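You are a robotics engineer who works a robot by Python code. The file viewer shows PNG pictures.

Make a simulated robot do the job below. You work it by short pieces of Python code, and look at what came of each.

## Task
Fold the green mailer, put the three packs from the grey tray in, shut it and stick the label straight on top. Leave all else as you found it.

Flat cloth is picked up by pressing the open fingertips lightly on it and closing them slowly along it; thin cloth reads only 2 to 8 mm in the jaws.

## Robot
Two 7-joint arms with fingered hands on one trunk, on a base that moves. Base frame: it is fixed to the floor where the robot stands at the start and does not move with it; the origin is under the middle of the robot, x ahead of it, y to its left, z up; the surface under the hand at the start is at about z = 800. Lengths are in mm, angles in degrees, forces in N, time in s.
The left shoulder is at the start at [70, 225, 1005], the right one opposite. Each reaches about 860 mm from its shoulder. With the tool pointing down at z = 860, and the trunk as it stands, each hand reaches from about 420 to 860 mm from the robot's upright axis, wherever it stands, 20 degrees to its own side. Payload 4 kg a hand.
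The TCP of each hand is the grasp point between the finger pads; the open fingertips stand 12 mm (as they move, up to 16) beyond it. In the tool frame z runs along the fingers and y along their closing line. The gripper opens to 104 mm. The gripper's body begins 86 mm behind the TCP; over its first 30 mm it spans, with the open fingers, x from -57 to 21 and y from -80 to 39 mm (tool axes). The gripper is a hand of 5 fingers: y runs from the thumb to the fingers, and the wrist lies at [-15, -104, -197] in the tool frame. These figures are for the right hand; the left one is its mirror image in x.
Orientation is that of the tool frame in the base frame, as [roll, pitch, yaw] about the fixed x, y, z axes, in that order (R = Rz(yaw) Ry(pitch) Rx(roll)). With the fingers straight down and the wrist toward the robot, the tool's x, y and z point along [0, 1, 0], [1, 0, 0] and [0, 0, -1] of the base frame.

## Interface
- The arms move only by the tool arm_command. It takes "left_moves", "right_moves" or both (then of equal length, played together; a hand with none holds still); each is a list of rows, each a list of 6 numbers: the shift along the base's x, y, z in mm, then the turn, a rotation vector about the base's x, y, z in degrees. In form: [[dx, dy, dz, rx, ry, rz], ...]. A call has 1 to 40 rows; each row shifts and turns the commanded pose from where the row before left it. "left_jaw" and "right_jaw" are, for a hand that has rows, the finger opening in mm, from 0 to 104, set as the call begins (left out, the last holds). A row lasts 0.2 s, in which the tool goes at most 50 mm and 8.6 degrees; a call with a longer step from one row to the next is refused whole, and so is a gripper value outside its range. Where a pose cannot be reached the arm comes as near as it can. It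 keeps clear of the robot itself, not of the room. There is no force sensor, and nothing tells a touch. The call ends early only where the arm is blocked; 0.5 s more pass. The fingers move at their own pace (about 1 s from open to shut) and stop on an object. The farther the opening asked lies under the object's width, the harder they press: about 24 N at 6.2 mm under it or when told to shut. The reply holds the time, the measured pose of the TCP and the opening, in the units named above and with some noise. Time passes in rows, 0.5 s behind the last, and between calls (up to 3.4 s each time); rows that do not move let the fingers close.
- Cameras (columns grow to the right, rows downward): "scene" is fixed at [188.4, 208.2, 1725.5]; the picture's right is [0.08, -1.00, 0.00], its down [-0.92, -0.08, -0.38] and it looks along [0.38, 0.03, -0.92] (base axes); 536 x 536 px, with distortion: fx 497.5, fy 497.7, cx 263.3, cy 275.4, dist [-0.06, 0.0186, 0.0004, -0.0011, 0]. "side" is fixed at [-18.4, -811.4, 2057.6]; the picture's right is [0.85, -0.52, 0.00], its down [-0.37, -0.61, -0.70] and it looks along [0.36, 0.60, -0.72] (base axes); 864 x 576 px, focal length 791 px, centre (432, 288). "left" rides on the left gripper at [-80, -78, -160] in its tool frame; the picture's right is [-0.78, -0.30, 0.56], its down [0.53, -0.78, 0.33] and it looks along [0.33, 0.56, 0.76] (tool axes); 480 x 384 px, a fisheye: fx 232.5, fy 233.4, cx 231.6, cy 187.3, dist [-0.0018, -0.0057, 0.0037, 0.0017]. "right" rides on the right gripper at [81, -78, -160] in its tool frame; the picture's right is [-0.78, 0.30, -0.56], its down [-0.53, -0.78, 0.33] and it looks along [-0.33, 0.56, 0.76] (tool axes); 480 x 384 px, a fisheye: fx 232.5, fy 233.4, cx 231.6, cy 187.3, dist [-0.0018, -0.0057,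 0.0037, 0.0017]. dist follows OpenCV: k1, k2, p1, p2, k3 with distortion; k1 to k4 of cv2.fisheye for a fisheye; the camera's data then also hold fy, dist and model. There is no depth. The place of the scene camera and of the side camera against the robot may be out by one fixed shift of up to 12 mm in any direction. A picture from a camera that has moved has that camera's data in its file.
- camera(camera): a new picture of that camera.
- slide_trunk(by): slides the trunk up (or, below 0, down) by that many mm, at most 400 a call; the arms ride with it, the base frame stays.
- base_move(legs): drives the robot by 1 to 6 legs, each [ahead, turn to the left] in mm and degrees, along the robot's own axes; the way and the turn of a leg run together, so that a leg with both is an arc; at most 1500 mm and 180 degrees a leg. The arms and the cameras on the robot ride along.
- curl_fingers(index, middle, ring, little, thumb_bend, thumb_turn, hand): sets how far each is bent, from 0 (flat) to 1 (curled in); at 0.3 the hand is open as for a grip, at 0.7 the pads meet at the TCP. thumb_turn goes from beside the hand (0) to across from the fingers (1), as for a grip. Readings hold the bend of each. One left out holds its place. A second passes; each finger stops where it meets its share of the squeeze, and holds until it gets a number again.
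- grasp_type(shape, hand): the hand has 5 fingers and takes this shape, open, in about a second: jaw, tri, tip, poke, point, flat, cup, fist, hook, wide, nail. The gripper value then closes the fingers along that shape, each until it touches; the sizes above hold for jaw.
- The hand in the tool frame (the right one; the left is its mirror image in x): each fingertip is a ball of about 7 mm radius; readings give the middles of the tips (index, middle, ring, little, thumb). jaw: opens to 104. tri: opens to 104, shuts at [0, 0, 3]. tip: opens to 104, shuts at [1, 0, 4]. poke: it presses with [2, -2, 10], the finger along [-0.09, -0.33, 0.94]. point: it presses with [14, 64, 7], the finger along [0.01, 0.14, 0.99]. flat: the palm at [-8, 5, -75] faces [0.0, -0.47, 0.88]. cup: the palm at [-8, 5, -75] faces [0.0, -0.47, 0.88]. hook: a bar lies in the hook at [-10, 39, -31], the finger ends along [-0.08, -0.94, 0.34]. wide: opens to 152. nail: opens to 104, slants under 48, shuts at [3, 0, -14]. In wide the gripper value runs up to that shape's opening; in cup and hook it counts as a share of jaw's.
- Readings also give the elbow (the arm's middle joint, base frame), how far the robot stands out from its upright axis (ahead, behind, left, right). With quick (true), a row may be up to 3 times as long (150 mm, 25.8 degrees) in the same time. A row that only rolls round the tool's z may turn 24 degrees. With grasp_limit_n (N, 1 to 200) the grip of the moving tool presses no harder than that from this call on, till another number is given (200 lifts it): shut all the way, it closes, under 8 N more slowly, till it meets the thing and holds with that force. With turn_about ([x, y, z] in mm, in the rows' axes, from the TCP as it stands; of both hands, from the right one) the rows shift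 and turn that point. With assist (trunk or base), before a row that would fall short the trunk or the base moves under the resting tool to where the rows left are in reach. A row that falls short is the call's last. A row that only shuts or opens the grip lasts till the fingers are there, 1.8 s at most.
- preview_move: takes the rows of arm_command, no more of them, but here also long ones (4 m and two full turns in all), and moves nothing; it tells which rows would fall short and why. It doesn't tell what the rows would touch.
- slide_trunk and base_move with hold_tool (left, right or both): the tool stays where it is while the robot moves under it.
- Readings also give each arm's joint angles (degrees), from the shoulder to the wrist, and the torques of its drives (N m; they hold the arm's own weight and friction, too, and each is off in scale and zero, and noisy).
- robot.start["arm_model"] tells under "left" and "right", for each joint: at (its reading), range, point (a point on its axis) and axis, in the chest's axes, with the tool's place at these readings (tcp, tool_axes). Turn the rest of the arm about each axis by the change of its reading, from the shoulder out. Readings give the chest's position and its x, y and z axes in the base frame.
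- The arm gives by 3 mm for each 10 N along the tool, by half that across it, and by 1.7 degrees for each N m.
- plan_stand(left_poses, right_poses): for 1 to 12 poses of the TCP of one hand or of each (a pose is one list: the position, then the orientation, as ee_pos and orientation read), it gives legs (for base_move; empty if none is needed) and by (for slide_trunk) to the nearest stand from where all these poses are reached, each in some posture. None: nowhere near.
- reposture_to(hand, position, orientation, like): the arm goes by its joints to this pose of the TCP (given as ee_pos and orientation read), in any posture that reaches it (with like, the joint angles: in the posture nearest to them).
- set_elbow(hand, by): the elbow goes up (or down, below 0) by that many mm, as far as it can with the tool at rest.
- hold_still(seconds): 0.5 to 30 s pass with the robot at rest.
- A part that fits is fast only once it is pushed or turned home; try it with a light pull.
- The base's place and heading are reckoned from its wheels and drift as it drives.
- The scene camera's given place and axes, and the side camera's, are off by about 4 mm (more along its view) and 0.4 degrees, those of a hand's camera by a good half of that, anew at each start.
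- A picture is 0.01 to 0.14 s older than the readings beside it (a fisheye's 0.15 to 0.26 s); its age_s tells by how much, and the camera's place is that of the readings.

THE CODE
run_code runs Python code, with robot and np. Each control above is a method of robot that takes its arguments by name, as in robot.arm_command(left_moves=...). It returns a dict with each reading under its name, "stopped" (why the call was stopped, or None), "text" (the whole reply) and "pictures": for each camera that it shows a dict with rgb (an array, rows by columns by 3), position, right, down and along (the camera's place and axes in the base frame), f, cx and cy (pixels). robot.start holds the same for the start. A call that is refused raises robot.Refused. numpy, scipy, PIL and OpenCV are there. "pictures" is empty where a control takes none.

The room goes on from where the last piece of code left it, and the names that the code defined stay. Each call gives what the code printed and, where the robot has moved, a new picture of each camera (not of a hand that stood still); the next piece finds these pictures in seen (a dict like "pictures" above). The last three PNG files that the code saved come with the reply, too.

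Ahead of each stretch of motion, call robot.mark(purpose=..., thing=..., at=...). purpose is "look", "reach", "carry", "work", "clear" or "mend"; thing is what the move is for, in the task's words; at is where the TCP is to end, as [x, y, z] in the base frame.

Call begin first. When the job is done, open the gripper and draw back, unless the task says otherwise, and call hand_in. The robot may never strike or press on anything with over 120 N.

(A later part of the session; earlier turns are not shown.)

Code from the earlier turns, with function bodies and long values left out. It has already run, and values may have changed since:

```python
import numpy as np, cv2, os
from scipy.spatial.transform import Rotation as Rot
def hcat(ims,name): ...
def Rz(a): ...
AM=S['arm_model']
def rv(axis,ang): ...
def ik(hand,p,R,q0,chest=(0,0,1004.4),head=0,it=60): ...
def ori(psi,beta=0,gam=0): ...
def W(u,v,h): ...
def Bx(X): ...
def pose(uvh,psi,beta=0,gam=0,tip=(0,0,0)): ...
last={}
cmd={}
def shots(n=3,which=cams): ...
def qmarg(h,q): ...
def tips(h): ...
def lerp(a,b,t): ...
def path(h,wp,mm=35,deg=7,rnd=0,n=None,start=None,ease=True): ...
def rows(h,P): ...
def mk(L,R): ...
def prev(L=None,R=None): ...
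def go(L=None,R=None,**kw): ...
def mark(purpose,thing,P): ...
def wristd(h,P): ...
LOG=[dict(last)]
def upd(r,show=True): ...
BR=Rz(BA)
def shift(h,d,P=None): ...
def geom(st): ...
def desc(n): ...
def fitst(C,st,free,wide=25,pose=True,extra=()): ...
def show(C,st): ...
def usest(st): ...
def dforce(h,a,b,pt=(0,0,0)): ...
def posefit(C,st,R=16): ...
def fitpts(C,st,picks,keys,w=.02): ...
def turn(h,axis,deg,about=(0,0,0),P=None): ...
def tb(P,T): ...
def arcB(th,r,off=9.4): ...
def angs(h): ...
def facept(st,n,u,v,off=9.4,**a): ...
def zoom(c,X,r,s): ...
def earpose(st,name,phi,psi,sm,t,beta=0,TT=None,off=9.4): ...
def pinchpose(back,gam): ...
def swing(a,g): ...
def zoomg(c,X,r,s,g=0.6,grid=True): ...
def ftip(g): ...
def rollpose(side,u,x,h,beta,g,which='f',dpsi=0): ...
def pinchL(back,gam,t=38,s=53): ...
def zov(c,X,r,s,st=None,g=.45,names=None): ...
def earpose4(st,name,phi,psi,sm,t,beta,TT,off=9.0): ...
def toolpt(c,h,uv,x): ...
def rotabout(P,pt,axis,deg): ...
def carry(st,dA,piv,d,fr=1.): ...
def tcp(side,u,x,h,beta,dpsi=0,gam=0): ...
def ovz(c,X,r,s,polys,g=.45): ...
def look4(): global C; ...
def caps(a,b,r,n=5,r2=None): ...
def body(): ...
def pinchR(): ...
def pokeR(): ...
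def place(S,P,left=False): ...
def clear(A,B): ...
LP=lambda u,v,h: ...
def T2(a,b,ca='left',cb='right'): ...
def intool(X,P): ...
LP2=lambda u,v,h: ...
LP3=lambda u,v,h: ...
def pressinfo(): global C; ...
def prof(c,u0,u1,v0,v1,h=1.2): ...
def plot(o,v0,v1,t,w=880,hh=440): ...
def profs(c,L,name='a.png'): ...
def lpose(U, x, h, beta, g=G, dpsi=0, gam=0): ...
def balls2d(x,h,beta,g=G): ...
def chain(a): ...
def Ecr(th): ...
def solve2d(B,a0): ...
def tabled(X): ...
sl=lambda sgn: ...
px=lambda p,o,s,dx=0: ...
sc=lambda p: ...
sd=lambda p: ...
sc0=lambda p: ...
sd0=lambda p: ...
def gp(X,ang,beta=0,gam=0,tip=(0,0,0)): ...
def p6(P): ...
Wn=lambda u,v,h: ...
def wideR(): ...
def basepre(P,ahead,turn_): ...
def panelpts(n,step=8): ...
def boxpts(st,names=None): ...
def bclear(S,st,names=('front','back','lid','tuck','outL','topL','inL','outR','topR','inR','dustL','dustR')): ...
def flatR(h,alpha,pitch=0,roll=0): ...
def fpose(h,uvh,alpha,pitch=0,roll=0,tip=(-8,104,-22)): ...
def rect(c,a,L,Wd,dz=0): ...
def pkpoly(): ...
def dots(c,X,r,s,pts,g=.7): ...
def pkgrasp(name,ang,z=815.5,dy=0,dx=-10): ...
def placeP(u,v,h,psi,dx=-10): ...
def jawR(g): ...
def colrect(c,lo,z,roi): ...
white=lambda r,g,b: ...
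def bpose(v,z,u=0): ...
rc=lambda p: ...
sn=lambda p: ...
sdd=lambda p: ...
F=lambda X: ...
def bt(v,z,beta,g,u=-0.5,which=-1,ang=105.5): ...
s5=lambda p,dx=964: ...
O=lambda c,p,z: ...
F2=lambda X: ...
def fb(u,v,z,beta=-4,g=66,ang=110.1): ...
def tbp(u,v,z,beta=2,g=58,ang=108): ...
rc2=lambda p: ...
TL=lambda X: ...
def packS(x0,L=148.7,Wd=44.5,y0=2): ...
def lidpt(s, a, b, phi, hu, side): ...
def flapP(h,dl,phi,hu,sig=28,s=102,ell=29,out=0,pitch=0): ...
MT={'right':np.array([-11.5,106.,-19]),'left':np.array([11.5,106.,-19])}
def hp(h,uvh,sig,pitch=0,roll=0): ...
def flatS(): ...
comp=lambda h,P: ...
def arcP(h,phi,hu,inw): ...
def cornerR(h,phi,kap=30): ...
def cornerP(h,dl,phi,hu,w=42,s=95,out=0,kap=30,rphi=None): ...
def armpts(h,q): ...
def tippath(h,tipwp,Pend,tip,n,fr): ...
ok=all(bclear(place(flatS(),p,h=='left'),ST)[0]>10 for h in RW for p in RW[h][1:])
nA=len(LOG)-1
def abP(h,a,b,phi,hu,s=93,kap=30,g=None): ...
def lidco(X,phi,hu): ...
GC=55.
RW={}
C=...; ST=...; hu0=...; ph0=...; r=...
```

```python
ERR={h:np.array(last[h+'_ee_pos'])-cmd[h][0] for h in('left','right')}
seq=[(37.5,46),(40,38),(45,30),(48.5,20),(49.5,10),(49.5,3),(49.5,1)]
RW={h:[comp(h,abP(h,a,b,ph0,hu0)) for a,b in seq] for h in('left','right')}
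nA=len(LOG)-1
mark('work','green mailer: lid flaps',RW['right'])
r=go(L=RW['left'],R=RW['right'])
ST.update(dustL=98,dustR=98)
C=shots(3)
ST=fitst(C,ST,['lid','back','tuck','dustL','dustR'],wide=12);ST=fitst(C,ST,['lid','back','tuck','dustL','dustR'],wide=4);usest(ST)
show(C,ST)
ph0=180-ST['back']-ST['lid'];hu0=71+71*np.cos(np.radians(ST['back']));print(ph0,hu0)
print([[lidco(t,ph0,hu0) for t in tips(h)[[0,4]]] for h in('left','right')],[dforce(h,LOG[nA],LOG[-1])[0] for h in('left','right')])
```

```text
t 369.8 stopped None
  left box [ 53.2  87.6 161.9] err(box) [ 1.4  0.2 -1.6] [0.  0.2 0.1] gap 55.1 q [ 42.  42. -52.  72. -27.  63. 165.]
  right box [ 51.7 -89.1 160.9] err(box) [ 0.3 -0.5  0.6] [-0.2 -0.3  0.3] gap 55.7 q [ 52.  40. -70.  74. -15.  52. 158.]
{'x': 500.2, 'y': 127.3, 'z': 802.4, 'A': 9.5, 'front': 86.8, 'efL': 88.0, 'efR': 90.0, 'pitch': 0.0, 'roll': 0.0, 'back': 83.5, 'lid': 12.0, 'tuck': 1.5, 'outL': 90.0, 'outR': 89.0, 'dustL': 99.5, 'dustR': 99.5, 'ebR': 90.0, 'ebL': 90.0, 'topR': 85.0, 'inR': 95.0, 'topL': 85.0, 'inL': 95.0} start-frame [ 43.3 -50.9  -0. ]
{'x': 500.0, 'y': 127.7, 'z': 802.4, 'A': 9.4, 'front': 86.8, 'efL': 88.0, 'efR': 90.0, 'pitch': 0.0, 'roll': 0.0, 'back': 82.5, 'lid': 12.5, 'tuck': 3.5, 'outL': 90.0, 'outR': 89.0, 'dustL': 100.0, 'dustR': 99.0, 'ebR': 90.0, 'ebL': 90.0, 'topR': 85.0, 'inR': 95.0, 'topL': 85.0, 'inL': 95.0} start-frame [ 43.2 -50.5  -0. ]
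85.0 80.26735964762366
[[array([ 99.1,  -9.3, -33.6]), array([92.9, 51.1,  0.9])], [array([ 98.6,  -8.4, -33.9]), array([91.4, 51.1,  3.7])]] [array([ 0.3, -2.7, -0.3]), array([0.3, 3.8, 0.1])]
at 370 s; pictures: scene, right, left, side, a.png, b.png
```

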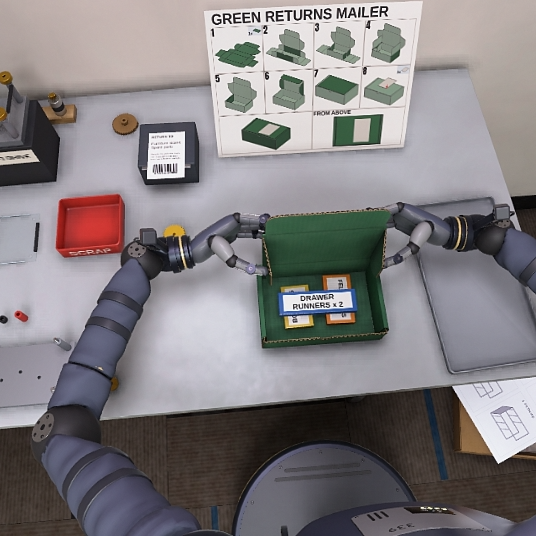

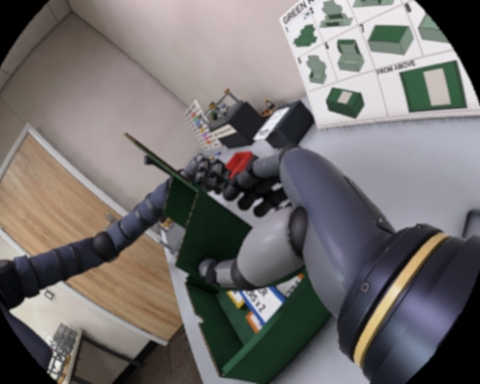

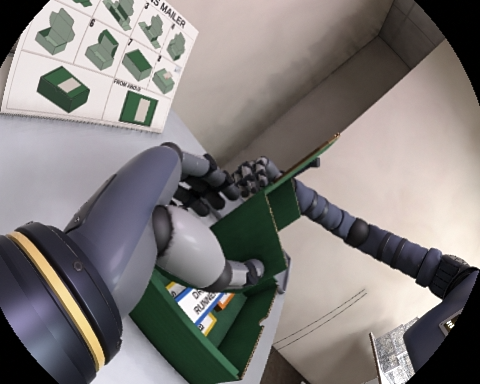

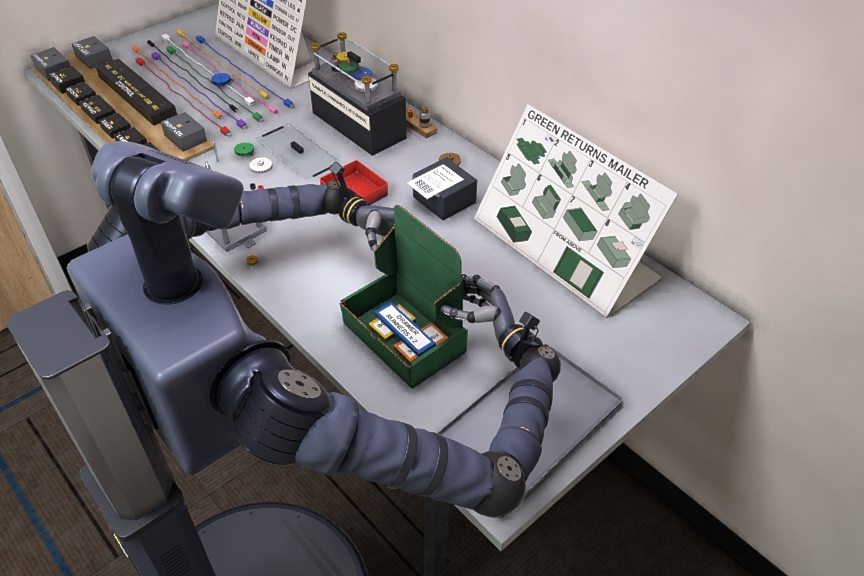

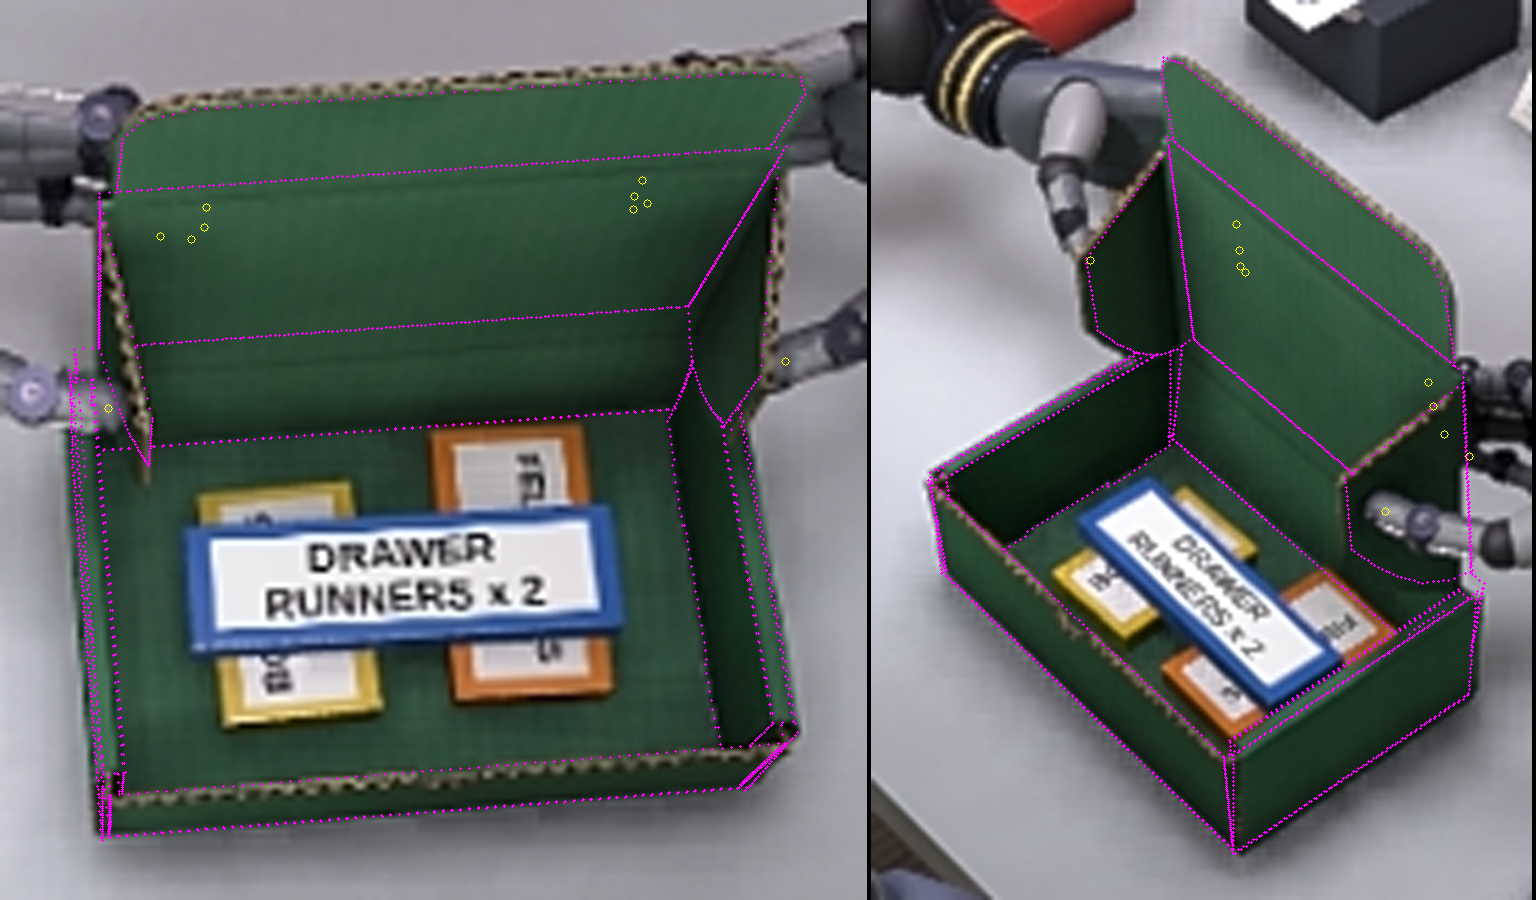

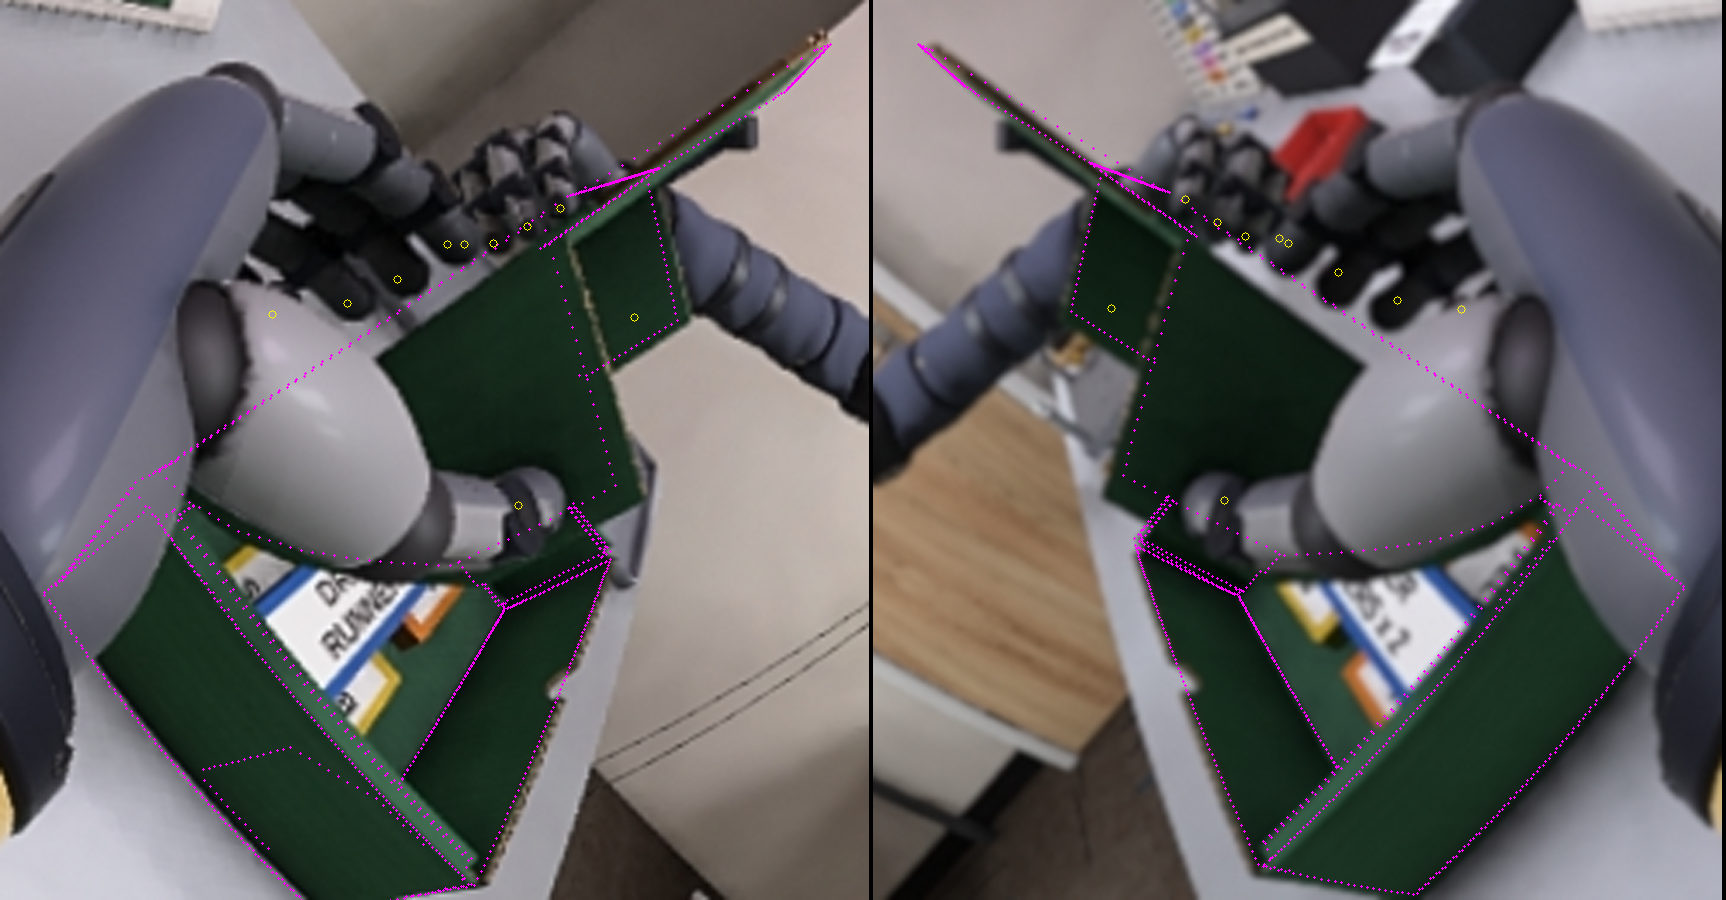

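```python
def hingeRot(P,dphi,hu,du=0):
    c=W(hu,0,71);Q=rv(BR@np.array([0,-1.,0]),dphi);return (c+Q@(P[0]-c)+BR@np.array([du,0,0]),Q@P[1])
dp=[3,9,16,23,30,36,41,44]
RW={h:[hingeRot(cmd[h],d,76.5,-4*min(1,d/20)) for d in dp] for h in('left','right')}
for h in RW: print(h,[Bx(P[0]+P[1]@np.array([0,-35,3])).round() for P in RW[h]])
r=prev(RW['left'],RW['right'])
if 'short' not in r['text']:
    mark('work','green mailer: lid',RW['right'])
    r=go(L=RW['left'],R=RW['right'])
    ST.update(back=88,lid=48,tuck=1)
    C=shots(3)
    ST=posefit(C,ST)
    ST=fitst(C,ST,['lid','tuck','dustL','dustR'],wide=15);ST=fitst(C,ST,['back','lid','tuck','dustL','dustR'],wide=4);usest(ST)
    show(C,ST)
    ph0=180-ST['back']-ST['lid'];hu0=71+71*np.cos(np.radians(ST['back']));print(ph0,hu0)
    print([[lidco(t,ph0,hu0) for t in tips(h)[[0,4]]] for h in('left','right')],[dforce(h,LOG[nA],LOG[-1])[0] for h in('left','right')])
```

```text
left [array([ 15., 102., 157.]), array([  5., 102., 151.]), array([ -5., 102., 141.]), array([-14., 102., 131.]), array([-21., 102., 120.]), array([-25., 102., 110.]), array([-29., 102., 102.]), array([-30., 102.,  96.])]
right [array([  17., -104.,  154.]), array([   7., -104.,  148.]), array([  -3., -104.,  139.]), array([ -11., -104.,  129.]), array([ -18., -104.,  118.]), array([ -22., -104.,  109.]), array([ -25., -104.,  100.]), array([ -27., -104.,   95.])]
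PREVIEW: every row is in reach
left fingertips at the last pose, as now bent (base frame): [[494.0, 195.0, 947.0], [506.0, 197.0, 936.0], [520.0, 202.0, 927.0], [535.0, 215.0, 923.0], [454.0, 224.0, 897.0]]
right fingertips at the last pose, as now bent (base frame): [[518.0, 63.0, 946.0], [532.0, 66.0, 936.0], [546.0, 65.0, 927.0], [564.0, 58.0, 923.0], [491.0, 22.0, 897.0]]
t 371.9 stopped None
  left box [ -8.4  88.  119.5] err(box) [ 0.8  0.4 -1.1] [-0.1  0.3  0.1] gap 56.1 q [ 27.  43. -40.  82. -30.  65. 120.]
  right box [ -4.9 -86.9 118. ] err(box) [ 1.1  1.5 -1.2] [-0.  -0.1  0.2] gap 55.7 q [ 38.  42. -58.  84. -21.  54. 113.]
{'x': 497.7, 'y': 127.0, 'z': 802.4, 'A': 9.3, 'front': 86.8, 'efL': 88.0, 'efR': 90.0, 'pitch': 0.0, 'roll': 0.0, 'back': 88.0, 'lid': 46.5, 'tuck': -1.0, 'outL': 90.0, 'outR': 89.0, 'dustL': 99.0, 'dustR': 97.0, 'ebR': 90.0, 'ebL': 90.0, 'topR': 85.0, 'inR': 95.0, 'topL': 85.0, 'inL': 95.0} start-frame [ 40.8 -50.5  -0. ]
{'x': 497.0, 'y': 125.9, 'z': 802.4, 'A': 8.9, 'front': 86.8, 'efL': 88.0, 'efR': 90.0, 'pitch': 0.0, 'roll': 0.0, 'back': 88.5, 'lid': 45.5, 'tuck': -1.0, 'outL': 90.0, 'outR': 89.0, 'dustL': 98.0, 'dustR': 96.0, 'ebR': 90.0, 'ebL': 90.0, 'topR': 85.0, 'inR': 95.0, 'topL': 85.0, 'inL': 95.0} start-frame [ 39.8 -51.4  -0. ]
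46.0 72.858563329859
[[array([ 97.3,  -5.5, -32.6]), array([85.6, 55.1,  2.3])], [array([ 93.9,  -6.7, -35.6]), array([81.8, 52.8,  0.5])]] [array([-3.6, -2.3, -3. ]), array([-1.6,  1.9, -1.2])]
at 372 s; pictures: scene, right, left, side, a.png, b.png
```

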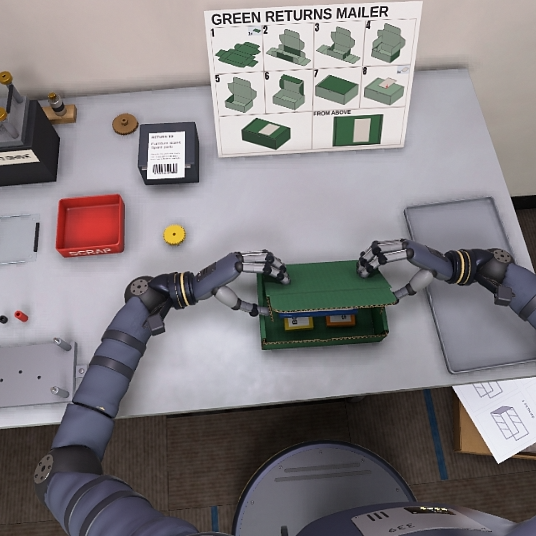

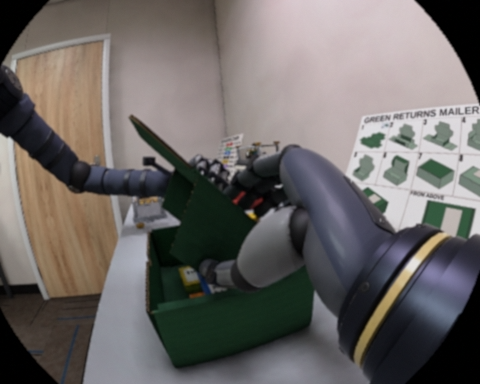

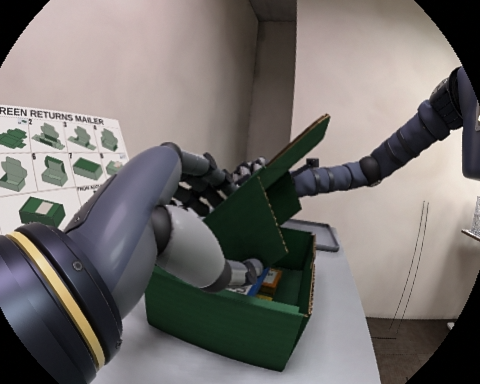

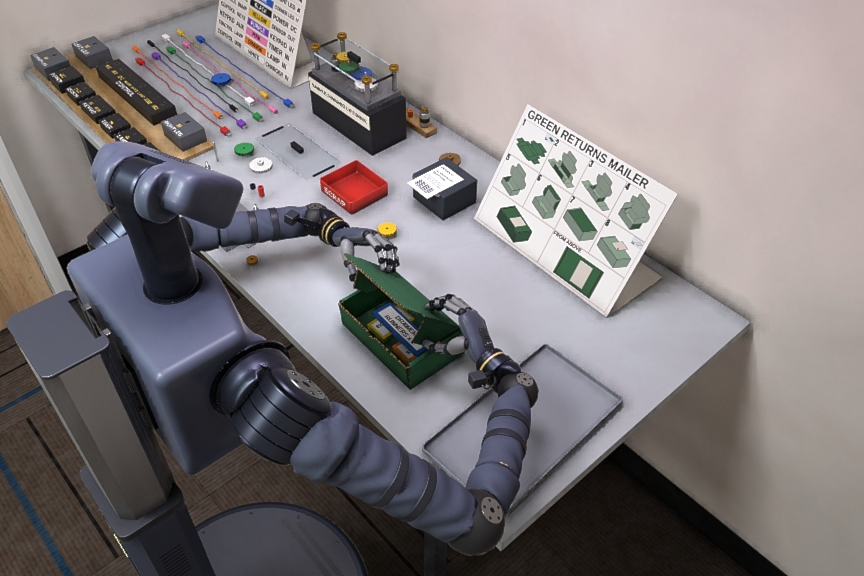

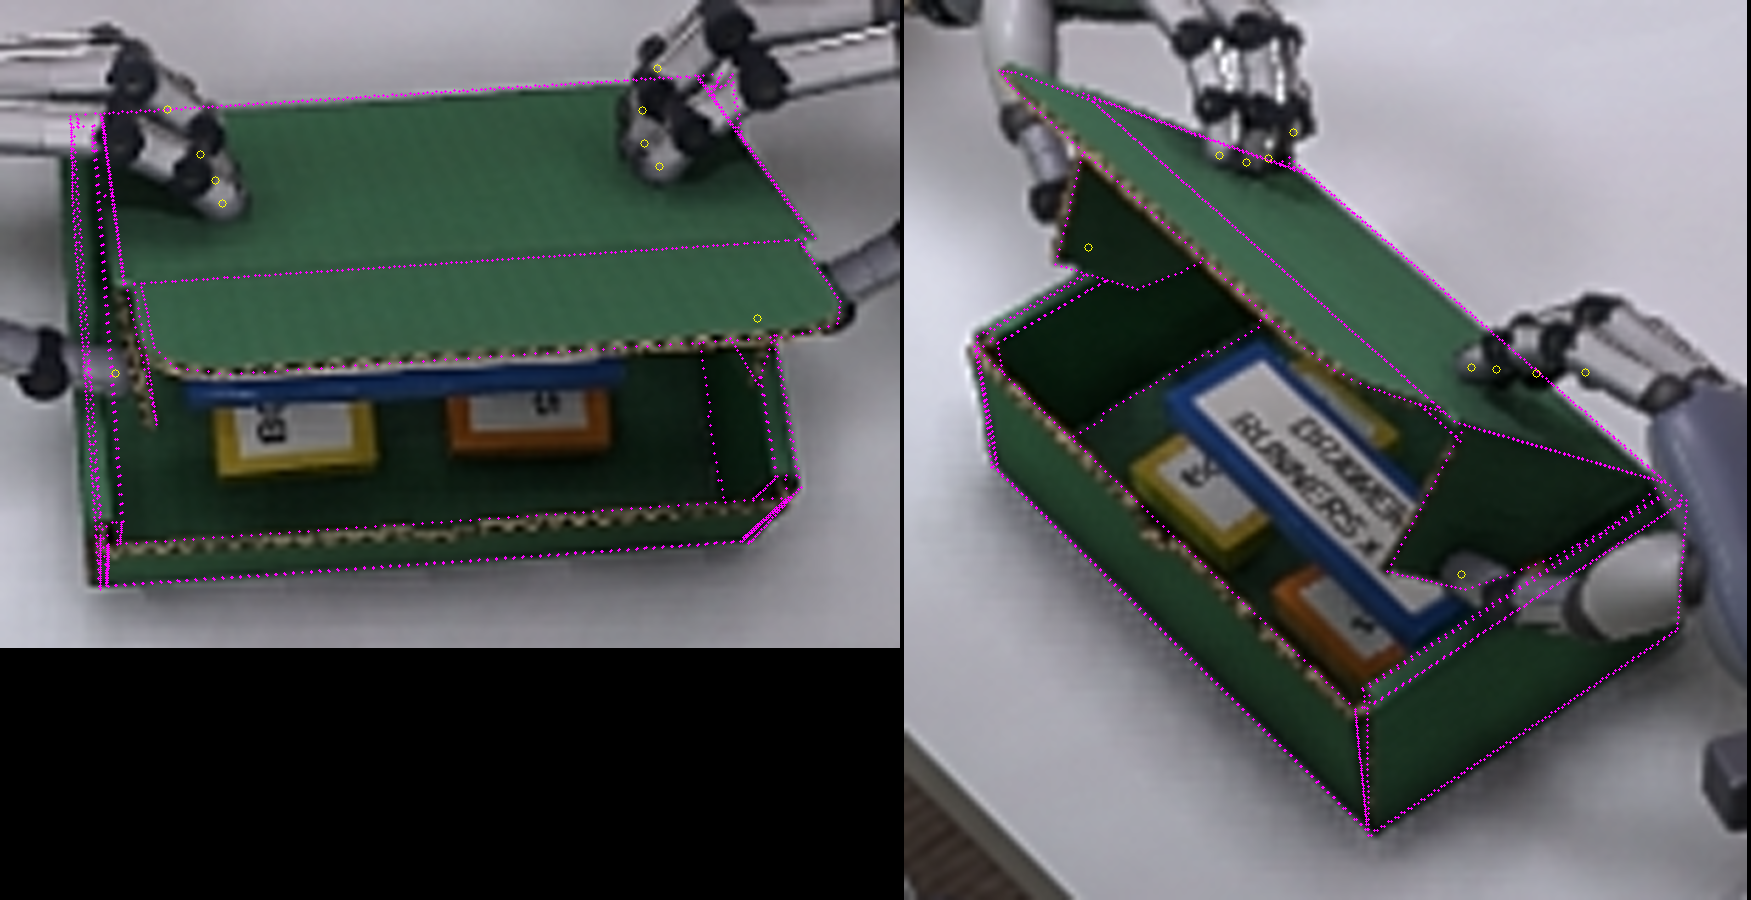

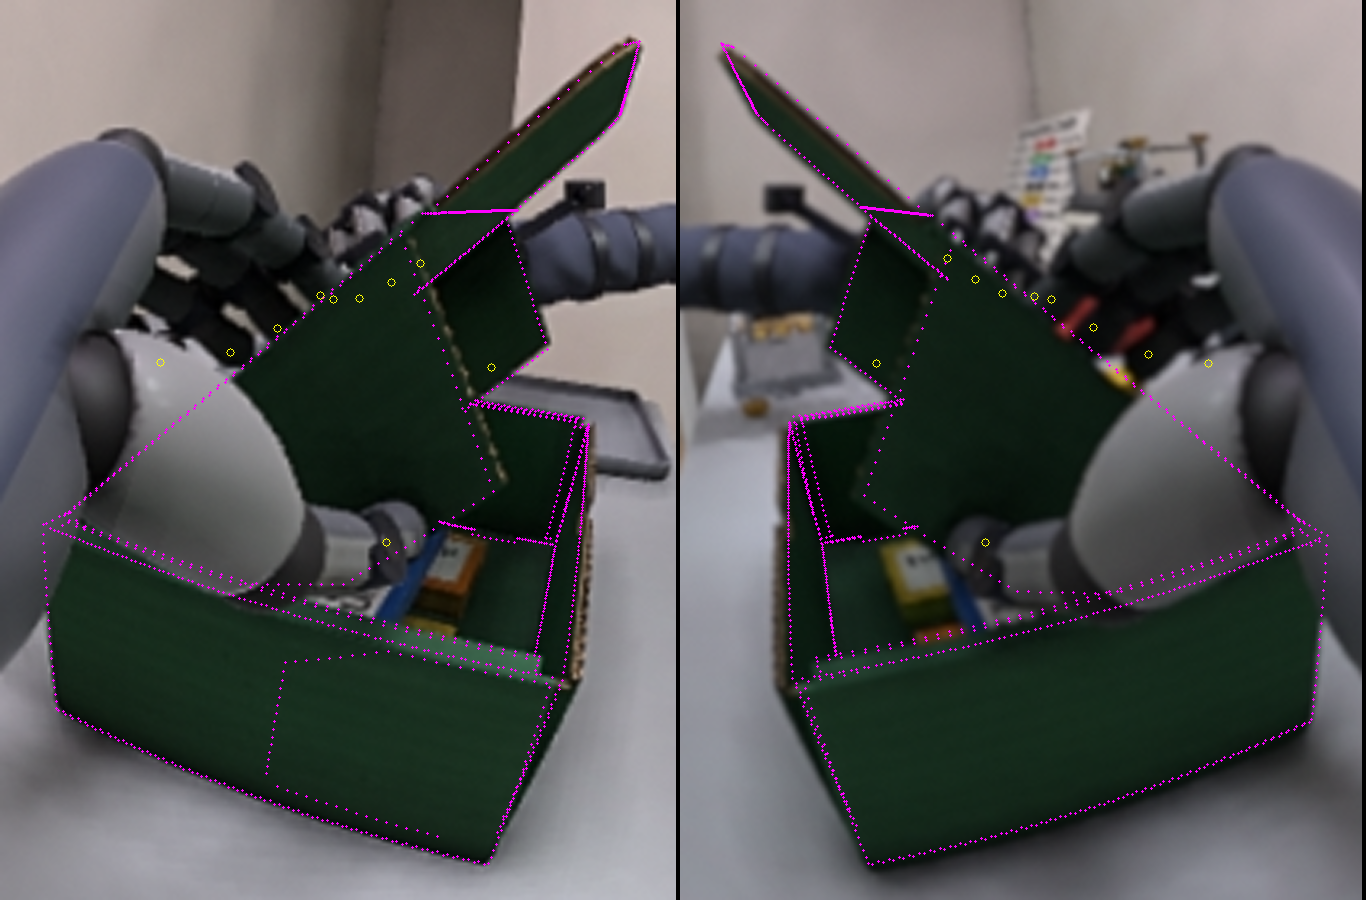

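```python
def off(h,du,dout,dh,P=None): return shift(h,(du,dout*(1 if h=='left' else -1),dh),P)
low={h:[off(h,*d) for d in [(-5,0,-2.5),(-11,2,-5.5),(-16,10,-7),(-19,19,-9)]] for h in('left','right')}
LB=lambda u: pose((u,12,42),-87,0,-14,(-6,35,3))     # index tip behind the back wall
P=LB(86);print('left tips',tb(P,[(-6,35,3),(11,35,4),(28,35,0),(0,-35,3)]),'cam',tb(P,[(-81,-78,-160)]),'wrist',tb(P,[(15,-104,-197)]))
FC=np.array([-11,43.9,-7.7])
RH=pose((-112,0,228),0,-20,0,FC)
l0=low['left'][-1];r0=low['right'][-1]
Lw=[off('left',8,22,22,l0),(W(100,105,125),lerp(l0,LB(100),.55)[1]),shift('left',(0,0,25),LB(100)),LB(88)]
Rw=[off('right',0,35,22,r0),(W(-105,-135,190),lerp(r0,RH,.5)[1]),RH]
Lr=path('left',Lw,start=l0,mm=32,deg=8,rnd=.28);Rr=path('right',Rw,start=r0,mm=32,deg=8,rnd=.28);print(len(Lr),len(Rr))
for ph in (34,44,55):
    st={**ST,'lid':180-ST['back']-ph,'dustL':89,'dustR':89,'tuck':0}
    print(ph,[bclear(place(jawR(55),P,True),st) for P in Lr]);print('  ',[bclear(place(jawR(55),P),st) for P in Rr])
r=prev(low['left']+Lr,low['right']+Rr)
```

```text
left tips [[ 86.  12.  42.]
 [102.  13.  37.]
 [120.  14.  37.]
 [ 88.  82.  41.]] cam [[ 47. 123. 218.]] wrist [[147. 154. 231.]]
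11 14
34 [(8, 'lid'), (27, 'lid'), (32, 'lid'), (31, 'lid'), (31, 'lid'), (26, 'outL'), (21, 'outL'), (19, 'back'), (18, 'back'), (13, 'back'), (7, 'back')]
   [(5, 'lid'), (17, 'lid'), (19, 'lid'), (19, 'lid'), (20, 'tuck'), (15, 'tuck'), (12, 'tuck'), (7, 'tuck'), (6, 'tuck'), (5, 'tuck'), (9, 'tuck'), (19, 'tuck'), (29, 'tuck'), (34, 'tuck')]
44 [(-7, 'lid'), (11, 'lid'), (26, 'lid'), (30, 'lid'), (28, 'lid'), (26, 'outL'), (21, 'outL'), (19, 'back'), (18, 'back'), (13, 'back'), (7, 'back')]
   [(-7, 'dustR'), (4, 'lid'), (5, 'lid'), (10, 'tuck'), (9, 'tuck'), (2, 'tuck'), (-8, 'tuck'), (-7, 'tuck'), (-6, 'tuck'), (-8, 'tuck'), (-5, 'tuck'), (7, 'tuck'), (19, 'tuck'), (24, 'tuck')]
55 [(-8, 'dustL'), (-7, 'lid'), (10, 'lid'), (25, 'lid'), (26, 'lid'), (25, 'lid'), (21, 'outL'), (19, 'back'), (18, 'back'), (13, 'back'), (7, 'back')]
   [(-8, 'dustR'), (4, 'dustR'), (9, 'dustR'), (12, 'dustR'), (16, 'tuck'), (10, 'tuck'), (7, 'tuck'), (7, 'tuck'), (9, 'tuck'), (12, 'tuck'), (13, 'tuck'), (21, 'tuck'), (32, 'tuck'), (39, 'tuck')]
PREVIEW: right hand would fall short: row 11, 12, 13, 14, 15, 16, 17, 18 (row 11: joint 3, 7 at its end (1 is at the shoulder); short by 10.0 mm and 4.0 degrees; another posture of the arm reaches the last pose; with assist the robot looks for a place from which the rows are in reach)
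left fingertips at the last pose, as now bent (base frame): [[583.0, 150.0, 842.0], [599.0, 155.0, 838.0], [615.0, 158.0, 838.0], [633.0, 160.0, 846.0], [574.0, 222.0, 841.0]]
right fingertips at the last pose, as now bent (base frame): [[371.0, 124.0, 1024.0], [374.0, 107.0, 1023.0], [378.0, 91.0, 1027.0], [387.0, 77.0, 1037.0], [307.0, 108.0, 1048.0]]
at 372 s; pictures: scene, side
```

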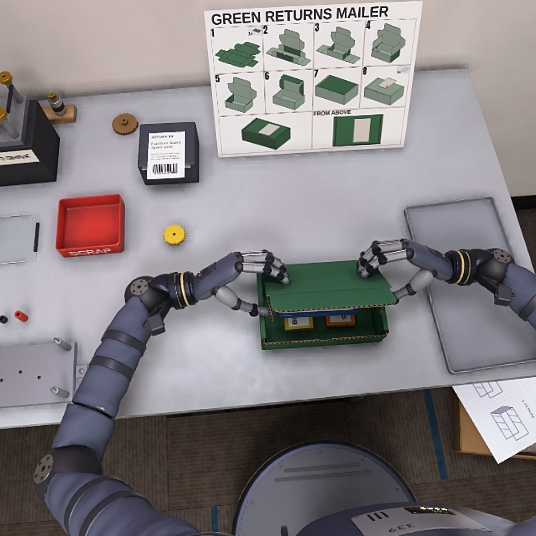

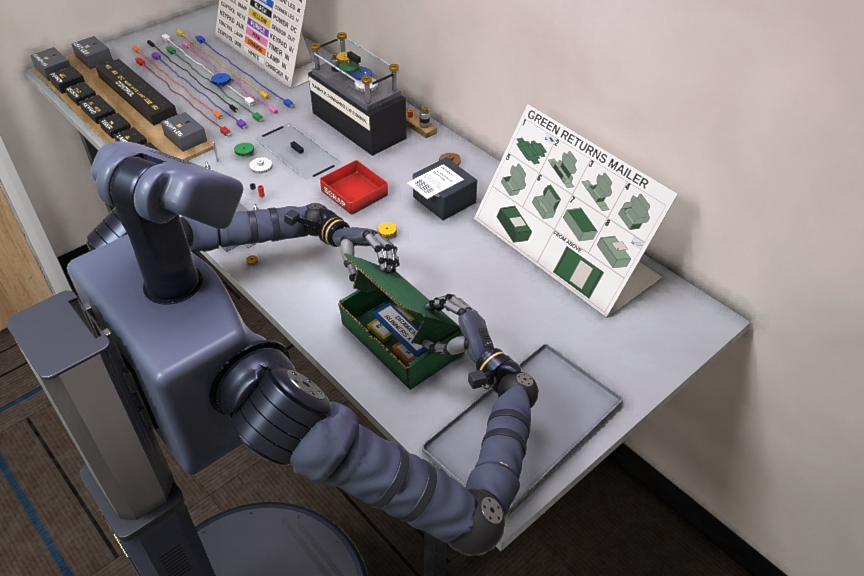

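```python
import inspect
import dis
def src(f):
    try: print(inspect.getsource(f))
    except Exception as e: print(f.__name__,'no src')
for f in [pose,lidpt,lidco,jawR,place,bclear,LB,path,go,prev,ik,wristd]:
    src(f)
C=shots(3)
from PIL import Image
Image.fromarray(np.uint8(C['scene']['rgb'])).resize((1072,1072)).save('p1.png')
Image.fromarray(np.uint8(C['side']['rgb'])).save('p2.png')
hcat([np.uint8(C['left']['rgb']),np.uint8(C['right']['rgb'])],'a.png') if False else Image.fromarray(np.hstack([np.uint8(C['left']['rgb']),np.uint8(C['right']['rgb'])])).resize((1440,576)).save('a.png')
```

```text
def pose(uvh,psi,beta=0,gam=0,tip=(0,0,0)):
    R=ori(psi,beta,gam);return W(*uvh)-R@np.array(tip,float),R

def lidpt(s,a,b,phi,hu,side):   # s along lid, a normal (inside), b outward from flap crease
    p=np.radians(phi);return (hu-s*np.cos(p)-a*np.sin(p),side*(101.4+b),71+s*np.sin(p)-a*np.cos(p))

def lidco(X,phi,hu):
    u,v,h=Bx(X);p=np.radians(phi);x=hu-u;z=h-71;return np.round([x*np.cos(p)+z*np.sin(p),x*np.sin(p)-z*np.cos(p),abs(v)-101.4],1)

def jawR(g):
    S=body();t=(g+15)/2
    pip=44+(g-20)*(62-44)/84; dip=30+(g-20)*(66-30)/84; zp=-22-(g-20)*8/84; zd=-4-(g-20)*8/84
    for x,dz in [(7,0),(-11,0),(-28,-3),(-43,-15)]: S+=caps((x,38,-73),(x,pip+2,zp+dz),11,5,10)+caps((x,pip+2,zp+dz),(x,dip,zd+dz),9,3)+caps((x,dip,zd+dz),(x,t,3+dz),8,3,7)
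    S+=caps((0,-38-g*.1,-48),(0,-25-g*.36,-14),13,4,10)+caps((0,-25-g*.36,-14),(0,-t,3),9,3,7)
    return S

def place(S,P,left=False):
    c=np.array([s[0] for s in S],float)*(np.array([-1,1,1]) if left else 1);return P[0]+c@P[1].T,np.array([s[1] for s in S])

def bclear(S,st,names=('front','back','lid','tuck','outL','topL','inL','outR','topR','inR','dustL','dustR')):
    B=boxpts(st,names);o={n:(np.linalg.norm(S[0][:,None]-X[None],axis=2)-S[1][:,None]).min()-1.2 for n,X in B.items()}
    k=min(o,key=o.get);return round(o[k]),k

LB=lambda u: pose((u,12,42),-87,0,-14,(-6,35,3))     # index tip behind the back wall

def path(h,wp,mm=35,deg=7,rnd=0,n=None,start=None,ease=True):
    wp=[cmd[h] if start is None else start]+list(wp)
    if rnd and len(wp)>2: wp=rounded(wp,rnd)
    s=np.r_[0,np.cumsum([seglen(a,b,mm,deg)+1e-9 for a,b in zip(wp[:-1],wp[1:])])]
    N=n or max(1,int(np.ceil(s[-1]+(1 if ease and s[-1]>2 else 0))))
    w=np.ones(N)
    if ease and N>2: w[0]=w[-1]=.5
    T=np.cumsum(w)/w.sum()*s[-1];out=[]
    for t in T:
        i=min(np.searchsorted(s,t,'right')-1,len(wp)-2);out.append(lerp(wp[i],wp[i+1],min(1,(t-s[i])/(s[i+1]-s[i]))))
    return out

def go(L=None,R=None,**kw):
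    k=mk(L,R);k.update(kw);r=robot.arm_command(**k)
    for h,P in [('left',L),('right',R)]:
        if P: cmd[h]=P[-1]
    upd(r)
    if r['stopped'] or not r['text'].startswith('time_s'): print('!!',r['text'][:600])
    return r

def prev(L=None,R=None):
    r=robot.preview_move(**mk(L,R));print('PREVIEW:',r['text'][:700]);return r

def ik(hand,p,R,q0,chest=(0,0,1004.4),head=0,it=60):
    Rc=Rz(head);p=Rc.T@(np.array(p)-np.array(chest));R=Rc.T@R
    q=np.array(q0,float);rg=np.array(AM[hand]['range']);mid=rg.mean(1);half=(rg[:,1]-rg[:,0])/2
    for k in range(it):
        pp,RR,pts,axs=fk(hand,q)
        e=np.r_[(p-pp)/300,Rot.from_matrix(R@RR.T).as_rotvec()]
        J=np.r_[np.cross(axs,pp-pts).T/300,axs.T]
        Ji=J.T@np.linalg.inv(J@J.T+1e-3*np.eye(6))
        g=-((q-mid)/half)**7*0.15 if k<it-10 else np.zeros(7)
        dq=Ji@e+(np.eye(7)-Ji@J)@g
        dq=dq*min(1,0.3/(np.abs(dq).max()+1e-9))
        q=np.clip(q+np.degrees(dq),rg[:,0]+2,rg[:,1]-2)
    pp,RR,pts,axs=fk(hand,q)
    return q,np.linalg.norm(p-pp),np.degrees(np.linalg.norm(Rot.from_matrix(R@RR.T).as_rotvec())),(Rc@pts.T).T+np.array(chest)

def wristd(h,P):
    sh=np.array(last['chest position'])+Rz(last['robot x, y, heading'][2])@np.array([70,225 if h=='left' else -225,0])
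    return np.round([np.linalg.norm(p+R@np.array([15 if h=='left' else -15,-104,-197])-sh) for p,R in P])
at 372 s; pictures: p1.png, p2.png, a.png
```

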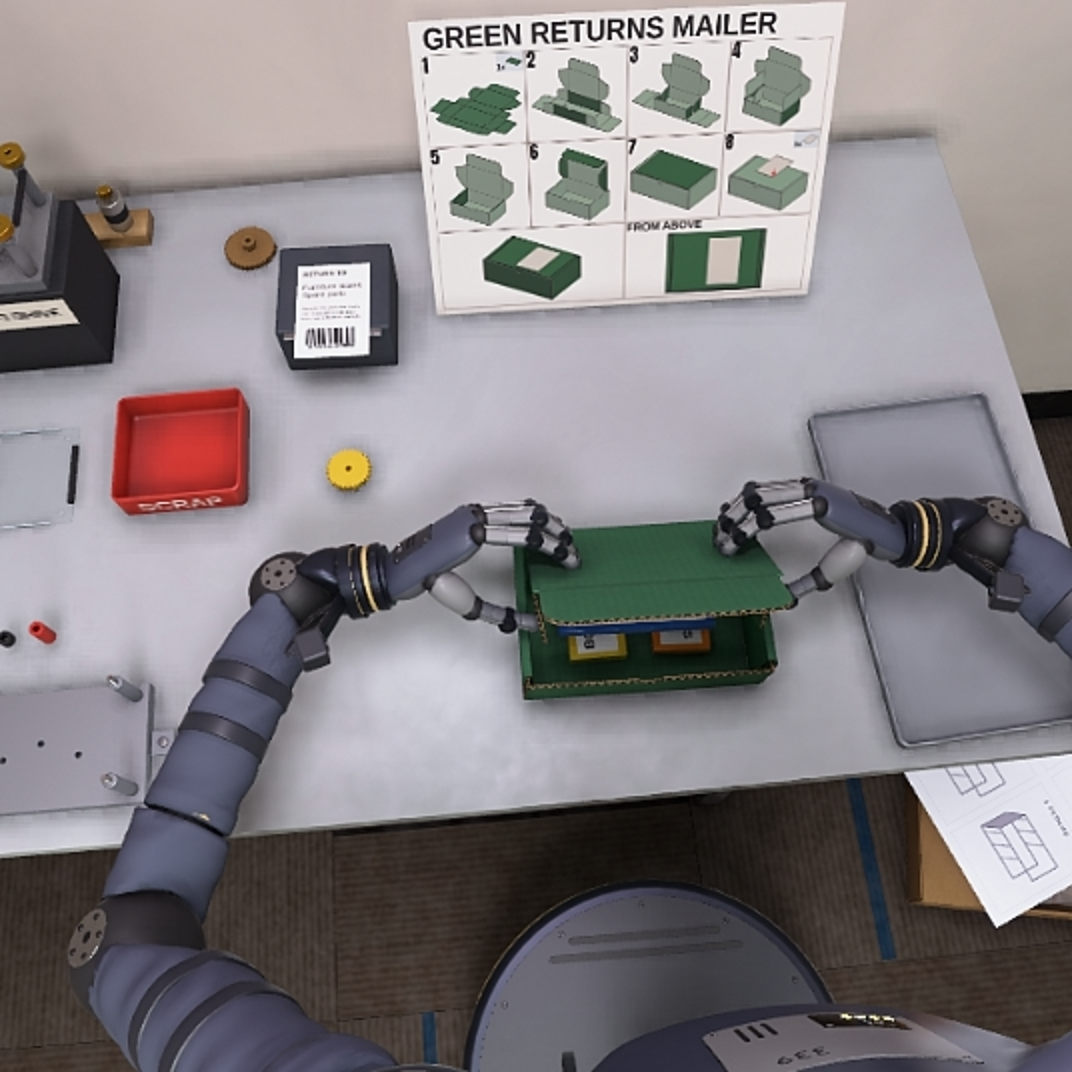

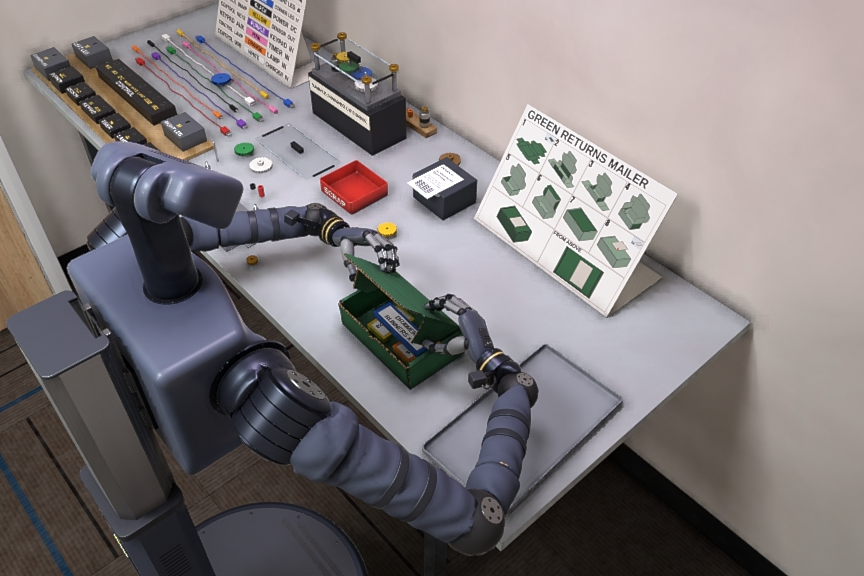

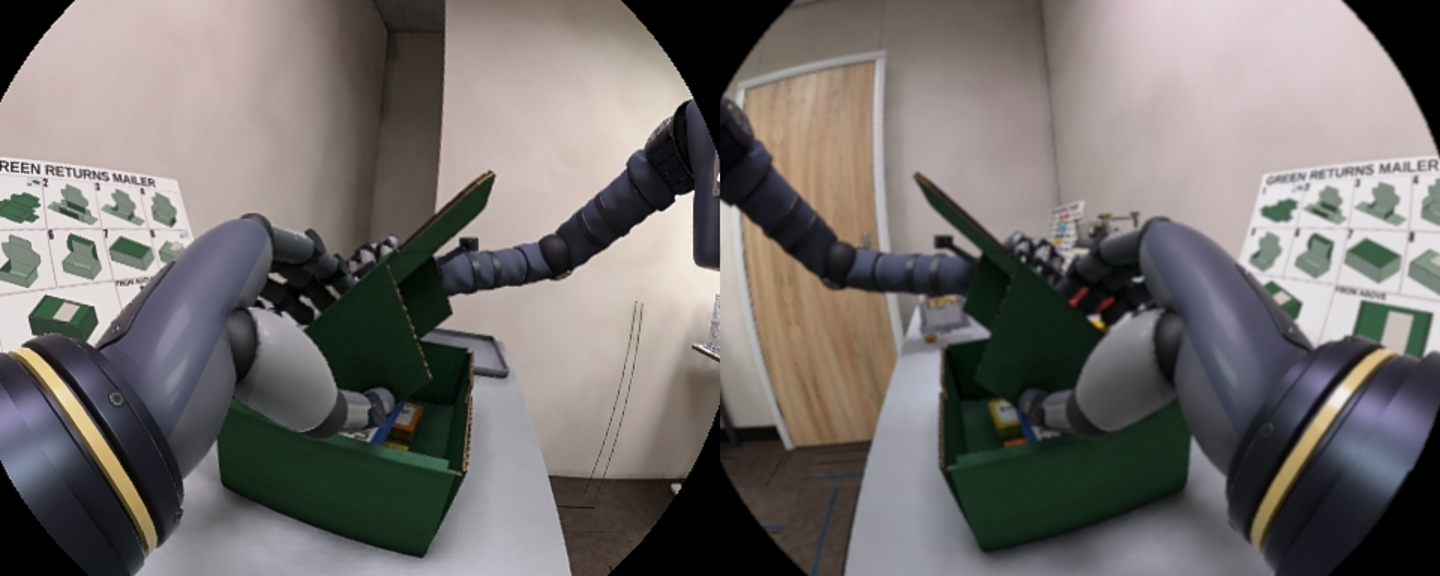

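```python
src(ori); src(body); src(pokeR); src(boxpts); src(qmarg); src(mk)
print(AM['left']['range']); print(AM['right']['range'])
print(last['left_joint angles'],last['right_joint angles'],last['chest position'],last['trunk travel left (down, up)'])
for h in ['left','right']:
    print(h,last[h+'_fingertips'],last[h+'_bend'])
    print(tips(h))
sh=lambda h:np.array(last['chest position'])+Rz(last['robot x, y, heading'][2])@np.array([70,225 if h=='left' else -225,0])
print(Bx(sh('left')),Bx(sh('right')))
print([ (np.round(Bx(P[0]),1)) for P in low['left']],[ (np.round(Bx(P[0]),1)) for P in low['right']])
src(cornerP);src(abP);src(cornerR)
```

```text
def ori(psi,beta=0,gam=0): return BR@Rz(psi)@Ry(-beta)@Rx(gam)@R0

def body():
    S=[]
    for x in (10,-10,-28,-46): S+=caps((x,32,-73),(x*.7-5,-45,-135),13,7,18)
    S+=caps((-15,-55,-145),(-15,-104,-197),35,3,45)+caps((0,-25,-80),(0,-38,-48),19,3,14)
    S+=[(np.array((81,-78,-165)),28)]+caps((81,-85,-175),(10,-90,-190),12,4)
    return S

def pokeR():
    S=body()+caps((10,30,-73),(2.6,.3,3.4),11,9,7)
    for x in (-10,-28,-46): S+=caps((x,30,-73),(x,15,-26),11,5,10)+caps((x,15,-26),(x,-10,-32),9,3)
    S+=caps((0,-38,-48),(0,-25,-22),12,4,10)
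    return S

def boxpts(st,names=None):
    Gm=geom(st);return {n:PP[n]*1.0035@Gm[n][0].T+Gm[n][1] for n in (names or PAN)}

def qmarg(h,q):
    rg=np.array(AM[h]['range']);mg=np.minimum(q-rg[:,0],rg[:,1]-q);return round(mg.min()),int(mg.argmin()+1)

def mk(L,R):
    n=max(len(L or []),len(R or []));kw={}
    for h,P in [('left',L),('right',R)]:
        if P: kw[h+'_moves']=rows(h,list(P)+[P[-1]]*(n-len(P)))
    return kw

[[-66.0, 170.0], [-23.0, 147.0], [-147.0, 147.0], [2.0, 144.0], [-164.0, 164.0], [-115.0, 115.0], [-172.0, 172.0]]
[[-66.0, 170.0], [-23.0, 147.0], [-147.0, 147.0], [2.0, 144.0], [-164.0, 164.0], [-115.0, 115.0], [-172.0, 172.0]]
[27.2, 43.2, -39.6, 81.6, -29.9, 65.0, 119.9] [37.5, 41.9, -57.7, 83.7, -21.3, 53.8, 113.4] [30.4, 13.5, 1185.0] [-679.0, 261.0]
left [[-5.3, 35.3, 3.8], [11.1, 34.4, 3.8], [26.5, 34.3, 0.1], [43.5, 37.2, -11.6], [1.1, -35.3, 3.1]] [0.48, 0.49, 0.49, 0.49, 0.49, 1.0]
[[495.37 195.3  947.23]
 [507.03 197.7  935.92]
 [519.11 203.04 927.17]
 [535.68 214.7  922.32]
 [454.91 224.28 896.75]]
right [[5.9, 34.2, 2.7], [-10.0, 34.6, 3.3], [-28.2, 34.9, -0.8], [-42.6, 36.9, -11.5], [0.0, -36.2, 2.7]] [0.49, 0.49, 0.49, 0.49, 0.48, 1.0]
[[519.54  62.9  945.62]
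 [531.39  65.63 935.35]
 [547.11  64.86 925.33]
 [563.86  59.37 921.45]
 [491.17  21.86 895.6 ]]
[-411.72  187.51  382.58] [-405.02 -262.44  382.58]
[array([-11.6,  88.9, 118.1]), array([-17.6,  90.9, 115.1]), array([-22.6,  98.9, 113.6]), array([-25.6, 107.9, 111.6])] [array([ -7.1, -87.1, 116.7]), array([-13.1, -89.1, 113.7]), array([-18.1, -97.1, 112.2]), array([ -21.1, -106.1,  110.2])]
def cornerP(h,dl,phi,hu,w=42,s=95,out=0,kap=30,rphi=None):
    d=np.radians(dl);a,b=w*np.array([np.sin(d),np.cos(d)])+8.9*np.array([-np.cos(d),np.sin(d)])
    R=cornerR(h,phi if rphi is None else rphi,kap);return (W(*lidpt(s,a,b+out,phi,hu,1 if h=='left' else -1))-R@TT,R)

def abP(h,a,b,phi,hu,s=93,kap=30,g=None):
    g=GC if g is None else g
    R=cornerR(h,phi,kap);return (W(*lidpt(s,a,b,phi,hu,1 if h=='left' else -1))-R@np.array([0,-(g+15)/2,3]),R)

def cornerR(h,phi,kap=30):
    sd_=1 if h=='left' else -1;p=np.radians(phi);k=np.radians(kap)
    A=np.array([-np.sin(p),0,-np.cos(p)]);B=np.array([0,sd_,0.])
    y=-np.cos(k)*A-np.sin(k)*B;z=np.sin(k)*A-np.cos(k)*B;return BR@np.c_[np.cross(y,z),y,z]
at 372 s; pictures: none, as the robot has not moved
```

```python
ch=np.array(last['chest position']);hd=last['robot x, y, heading'][2]
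qL0=np.array(last['left_joint angles']);qR0=np.array(last['right_joint angles'])
def LG(phi,s,hf,vf,gam,g=104,uf=83.,hu=73):
    # left: thumb ball on lid outer face at s, index ball behind back wall
    t=(g+15)/2;Tt=np.array([0,-t,2.5]);Ti=np.array([-6,t,3.])
    ut,_,ht=lidpt(s,-9.5,0,phi,hu,1)
    D=np.linalg.norm(Ti-Tt);dv=np.sqrt(D**2-(uf-ut)**2-(hf-ht)**2)
    A=np.array([ut,vf+dv,ht]);B=np.array([uf,vf,hf]);d=(B-A)/D
    psi=np.degrees(np.arctan2(d[1],d[0]));beta=np.degrees(np.arcsin(d[2]))
    R=ori(psi,beta,gam);e=R@(Ti-Tt)/D;dw=BR@d
    ax=np.cross(e,dw);R=Rot.from_rotvec(ax/np.linalg.norm(ax)*np.arcsin(np.linalg.norm(ax))).as_matrix()@R
    return (W(*A)-R@Tt,R),A,psi,beta
def iktrack(h,rows_,q0,dz=0):
    q=q0.copy();out=[]
    for p,R in rows_:
        q,ep,er,_=ik(h,p,R,q,ch+[0,0,dz],hd,30);out.append((q.copy(),ep,er))
    return out
st=dict(ST);st['lid']=38+0
print(ST['lid'],ST['back'])
def stf(phi,th): 
    s=dict(ST);s['lid']=90-phi-(90-ST['back'])*0 if False else s['lid'];return s
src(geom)
```

```text
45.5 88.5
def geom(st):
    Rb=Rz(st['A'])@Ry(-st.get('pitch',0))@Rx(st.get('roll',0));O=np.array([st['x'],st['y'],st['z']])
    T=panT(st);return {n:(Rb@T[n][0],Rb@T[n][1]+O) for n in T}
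at 372 s; pictures: none, as the robot has not moved
```

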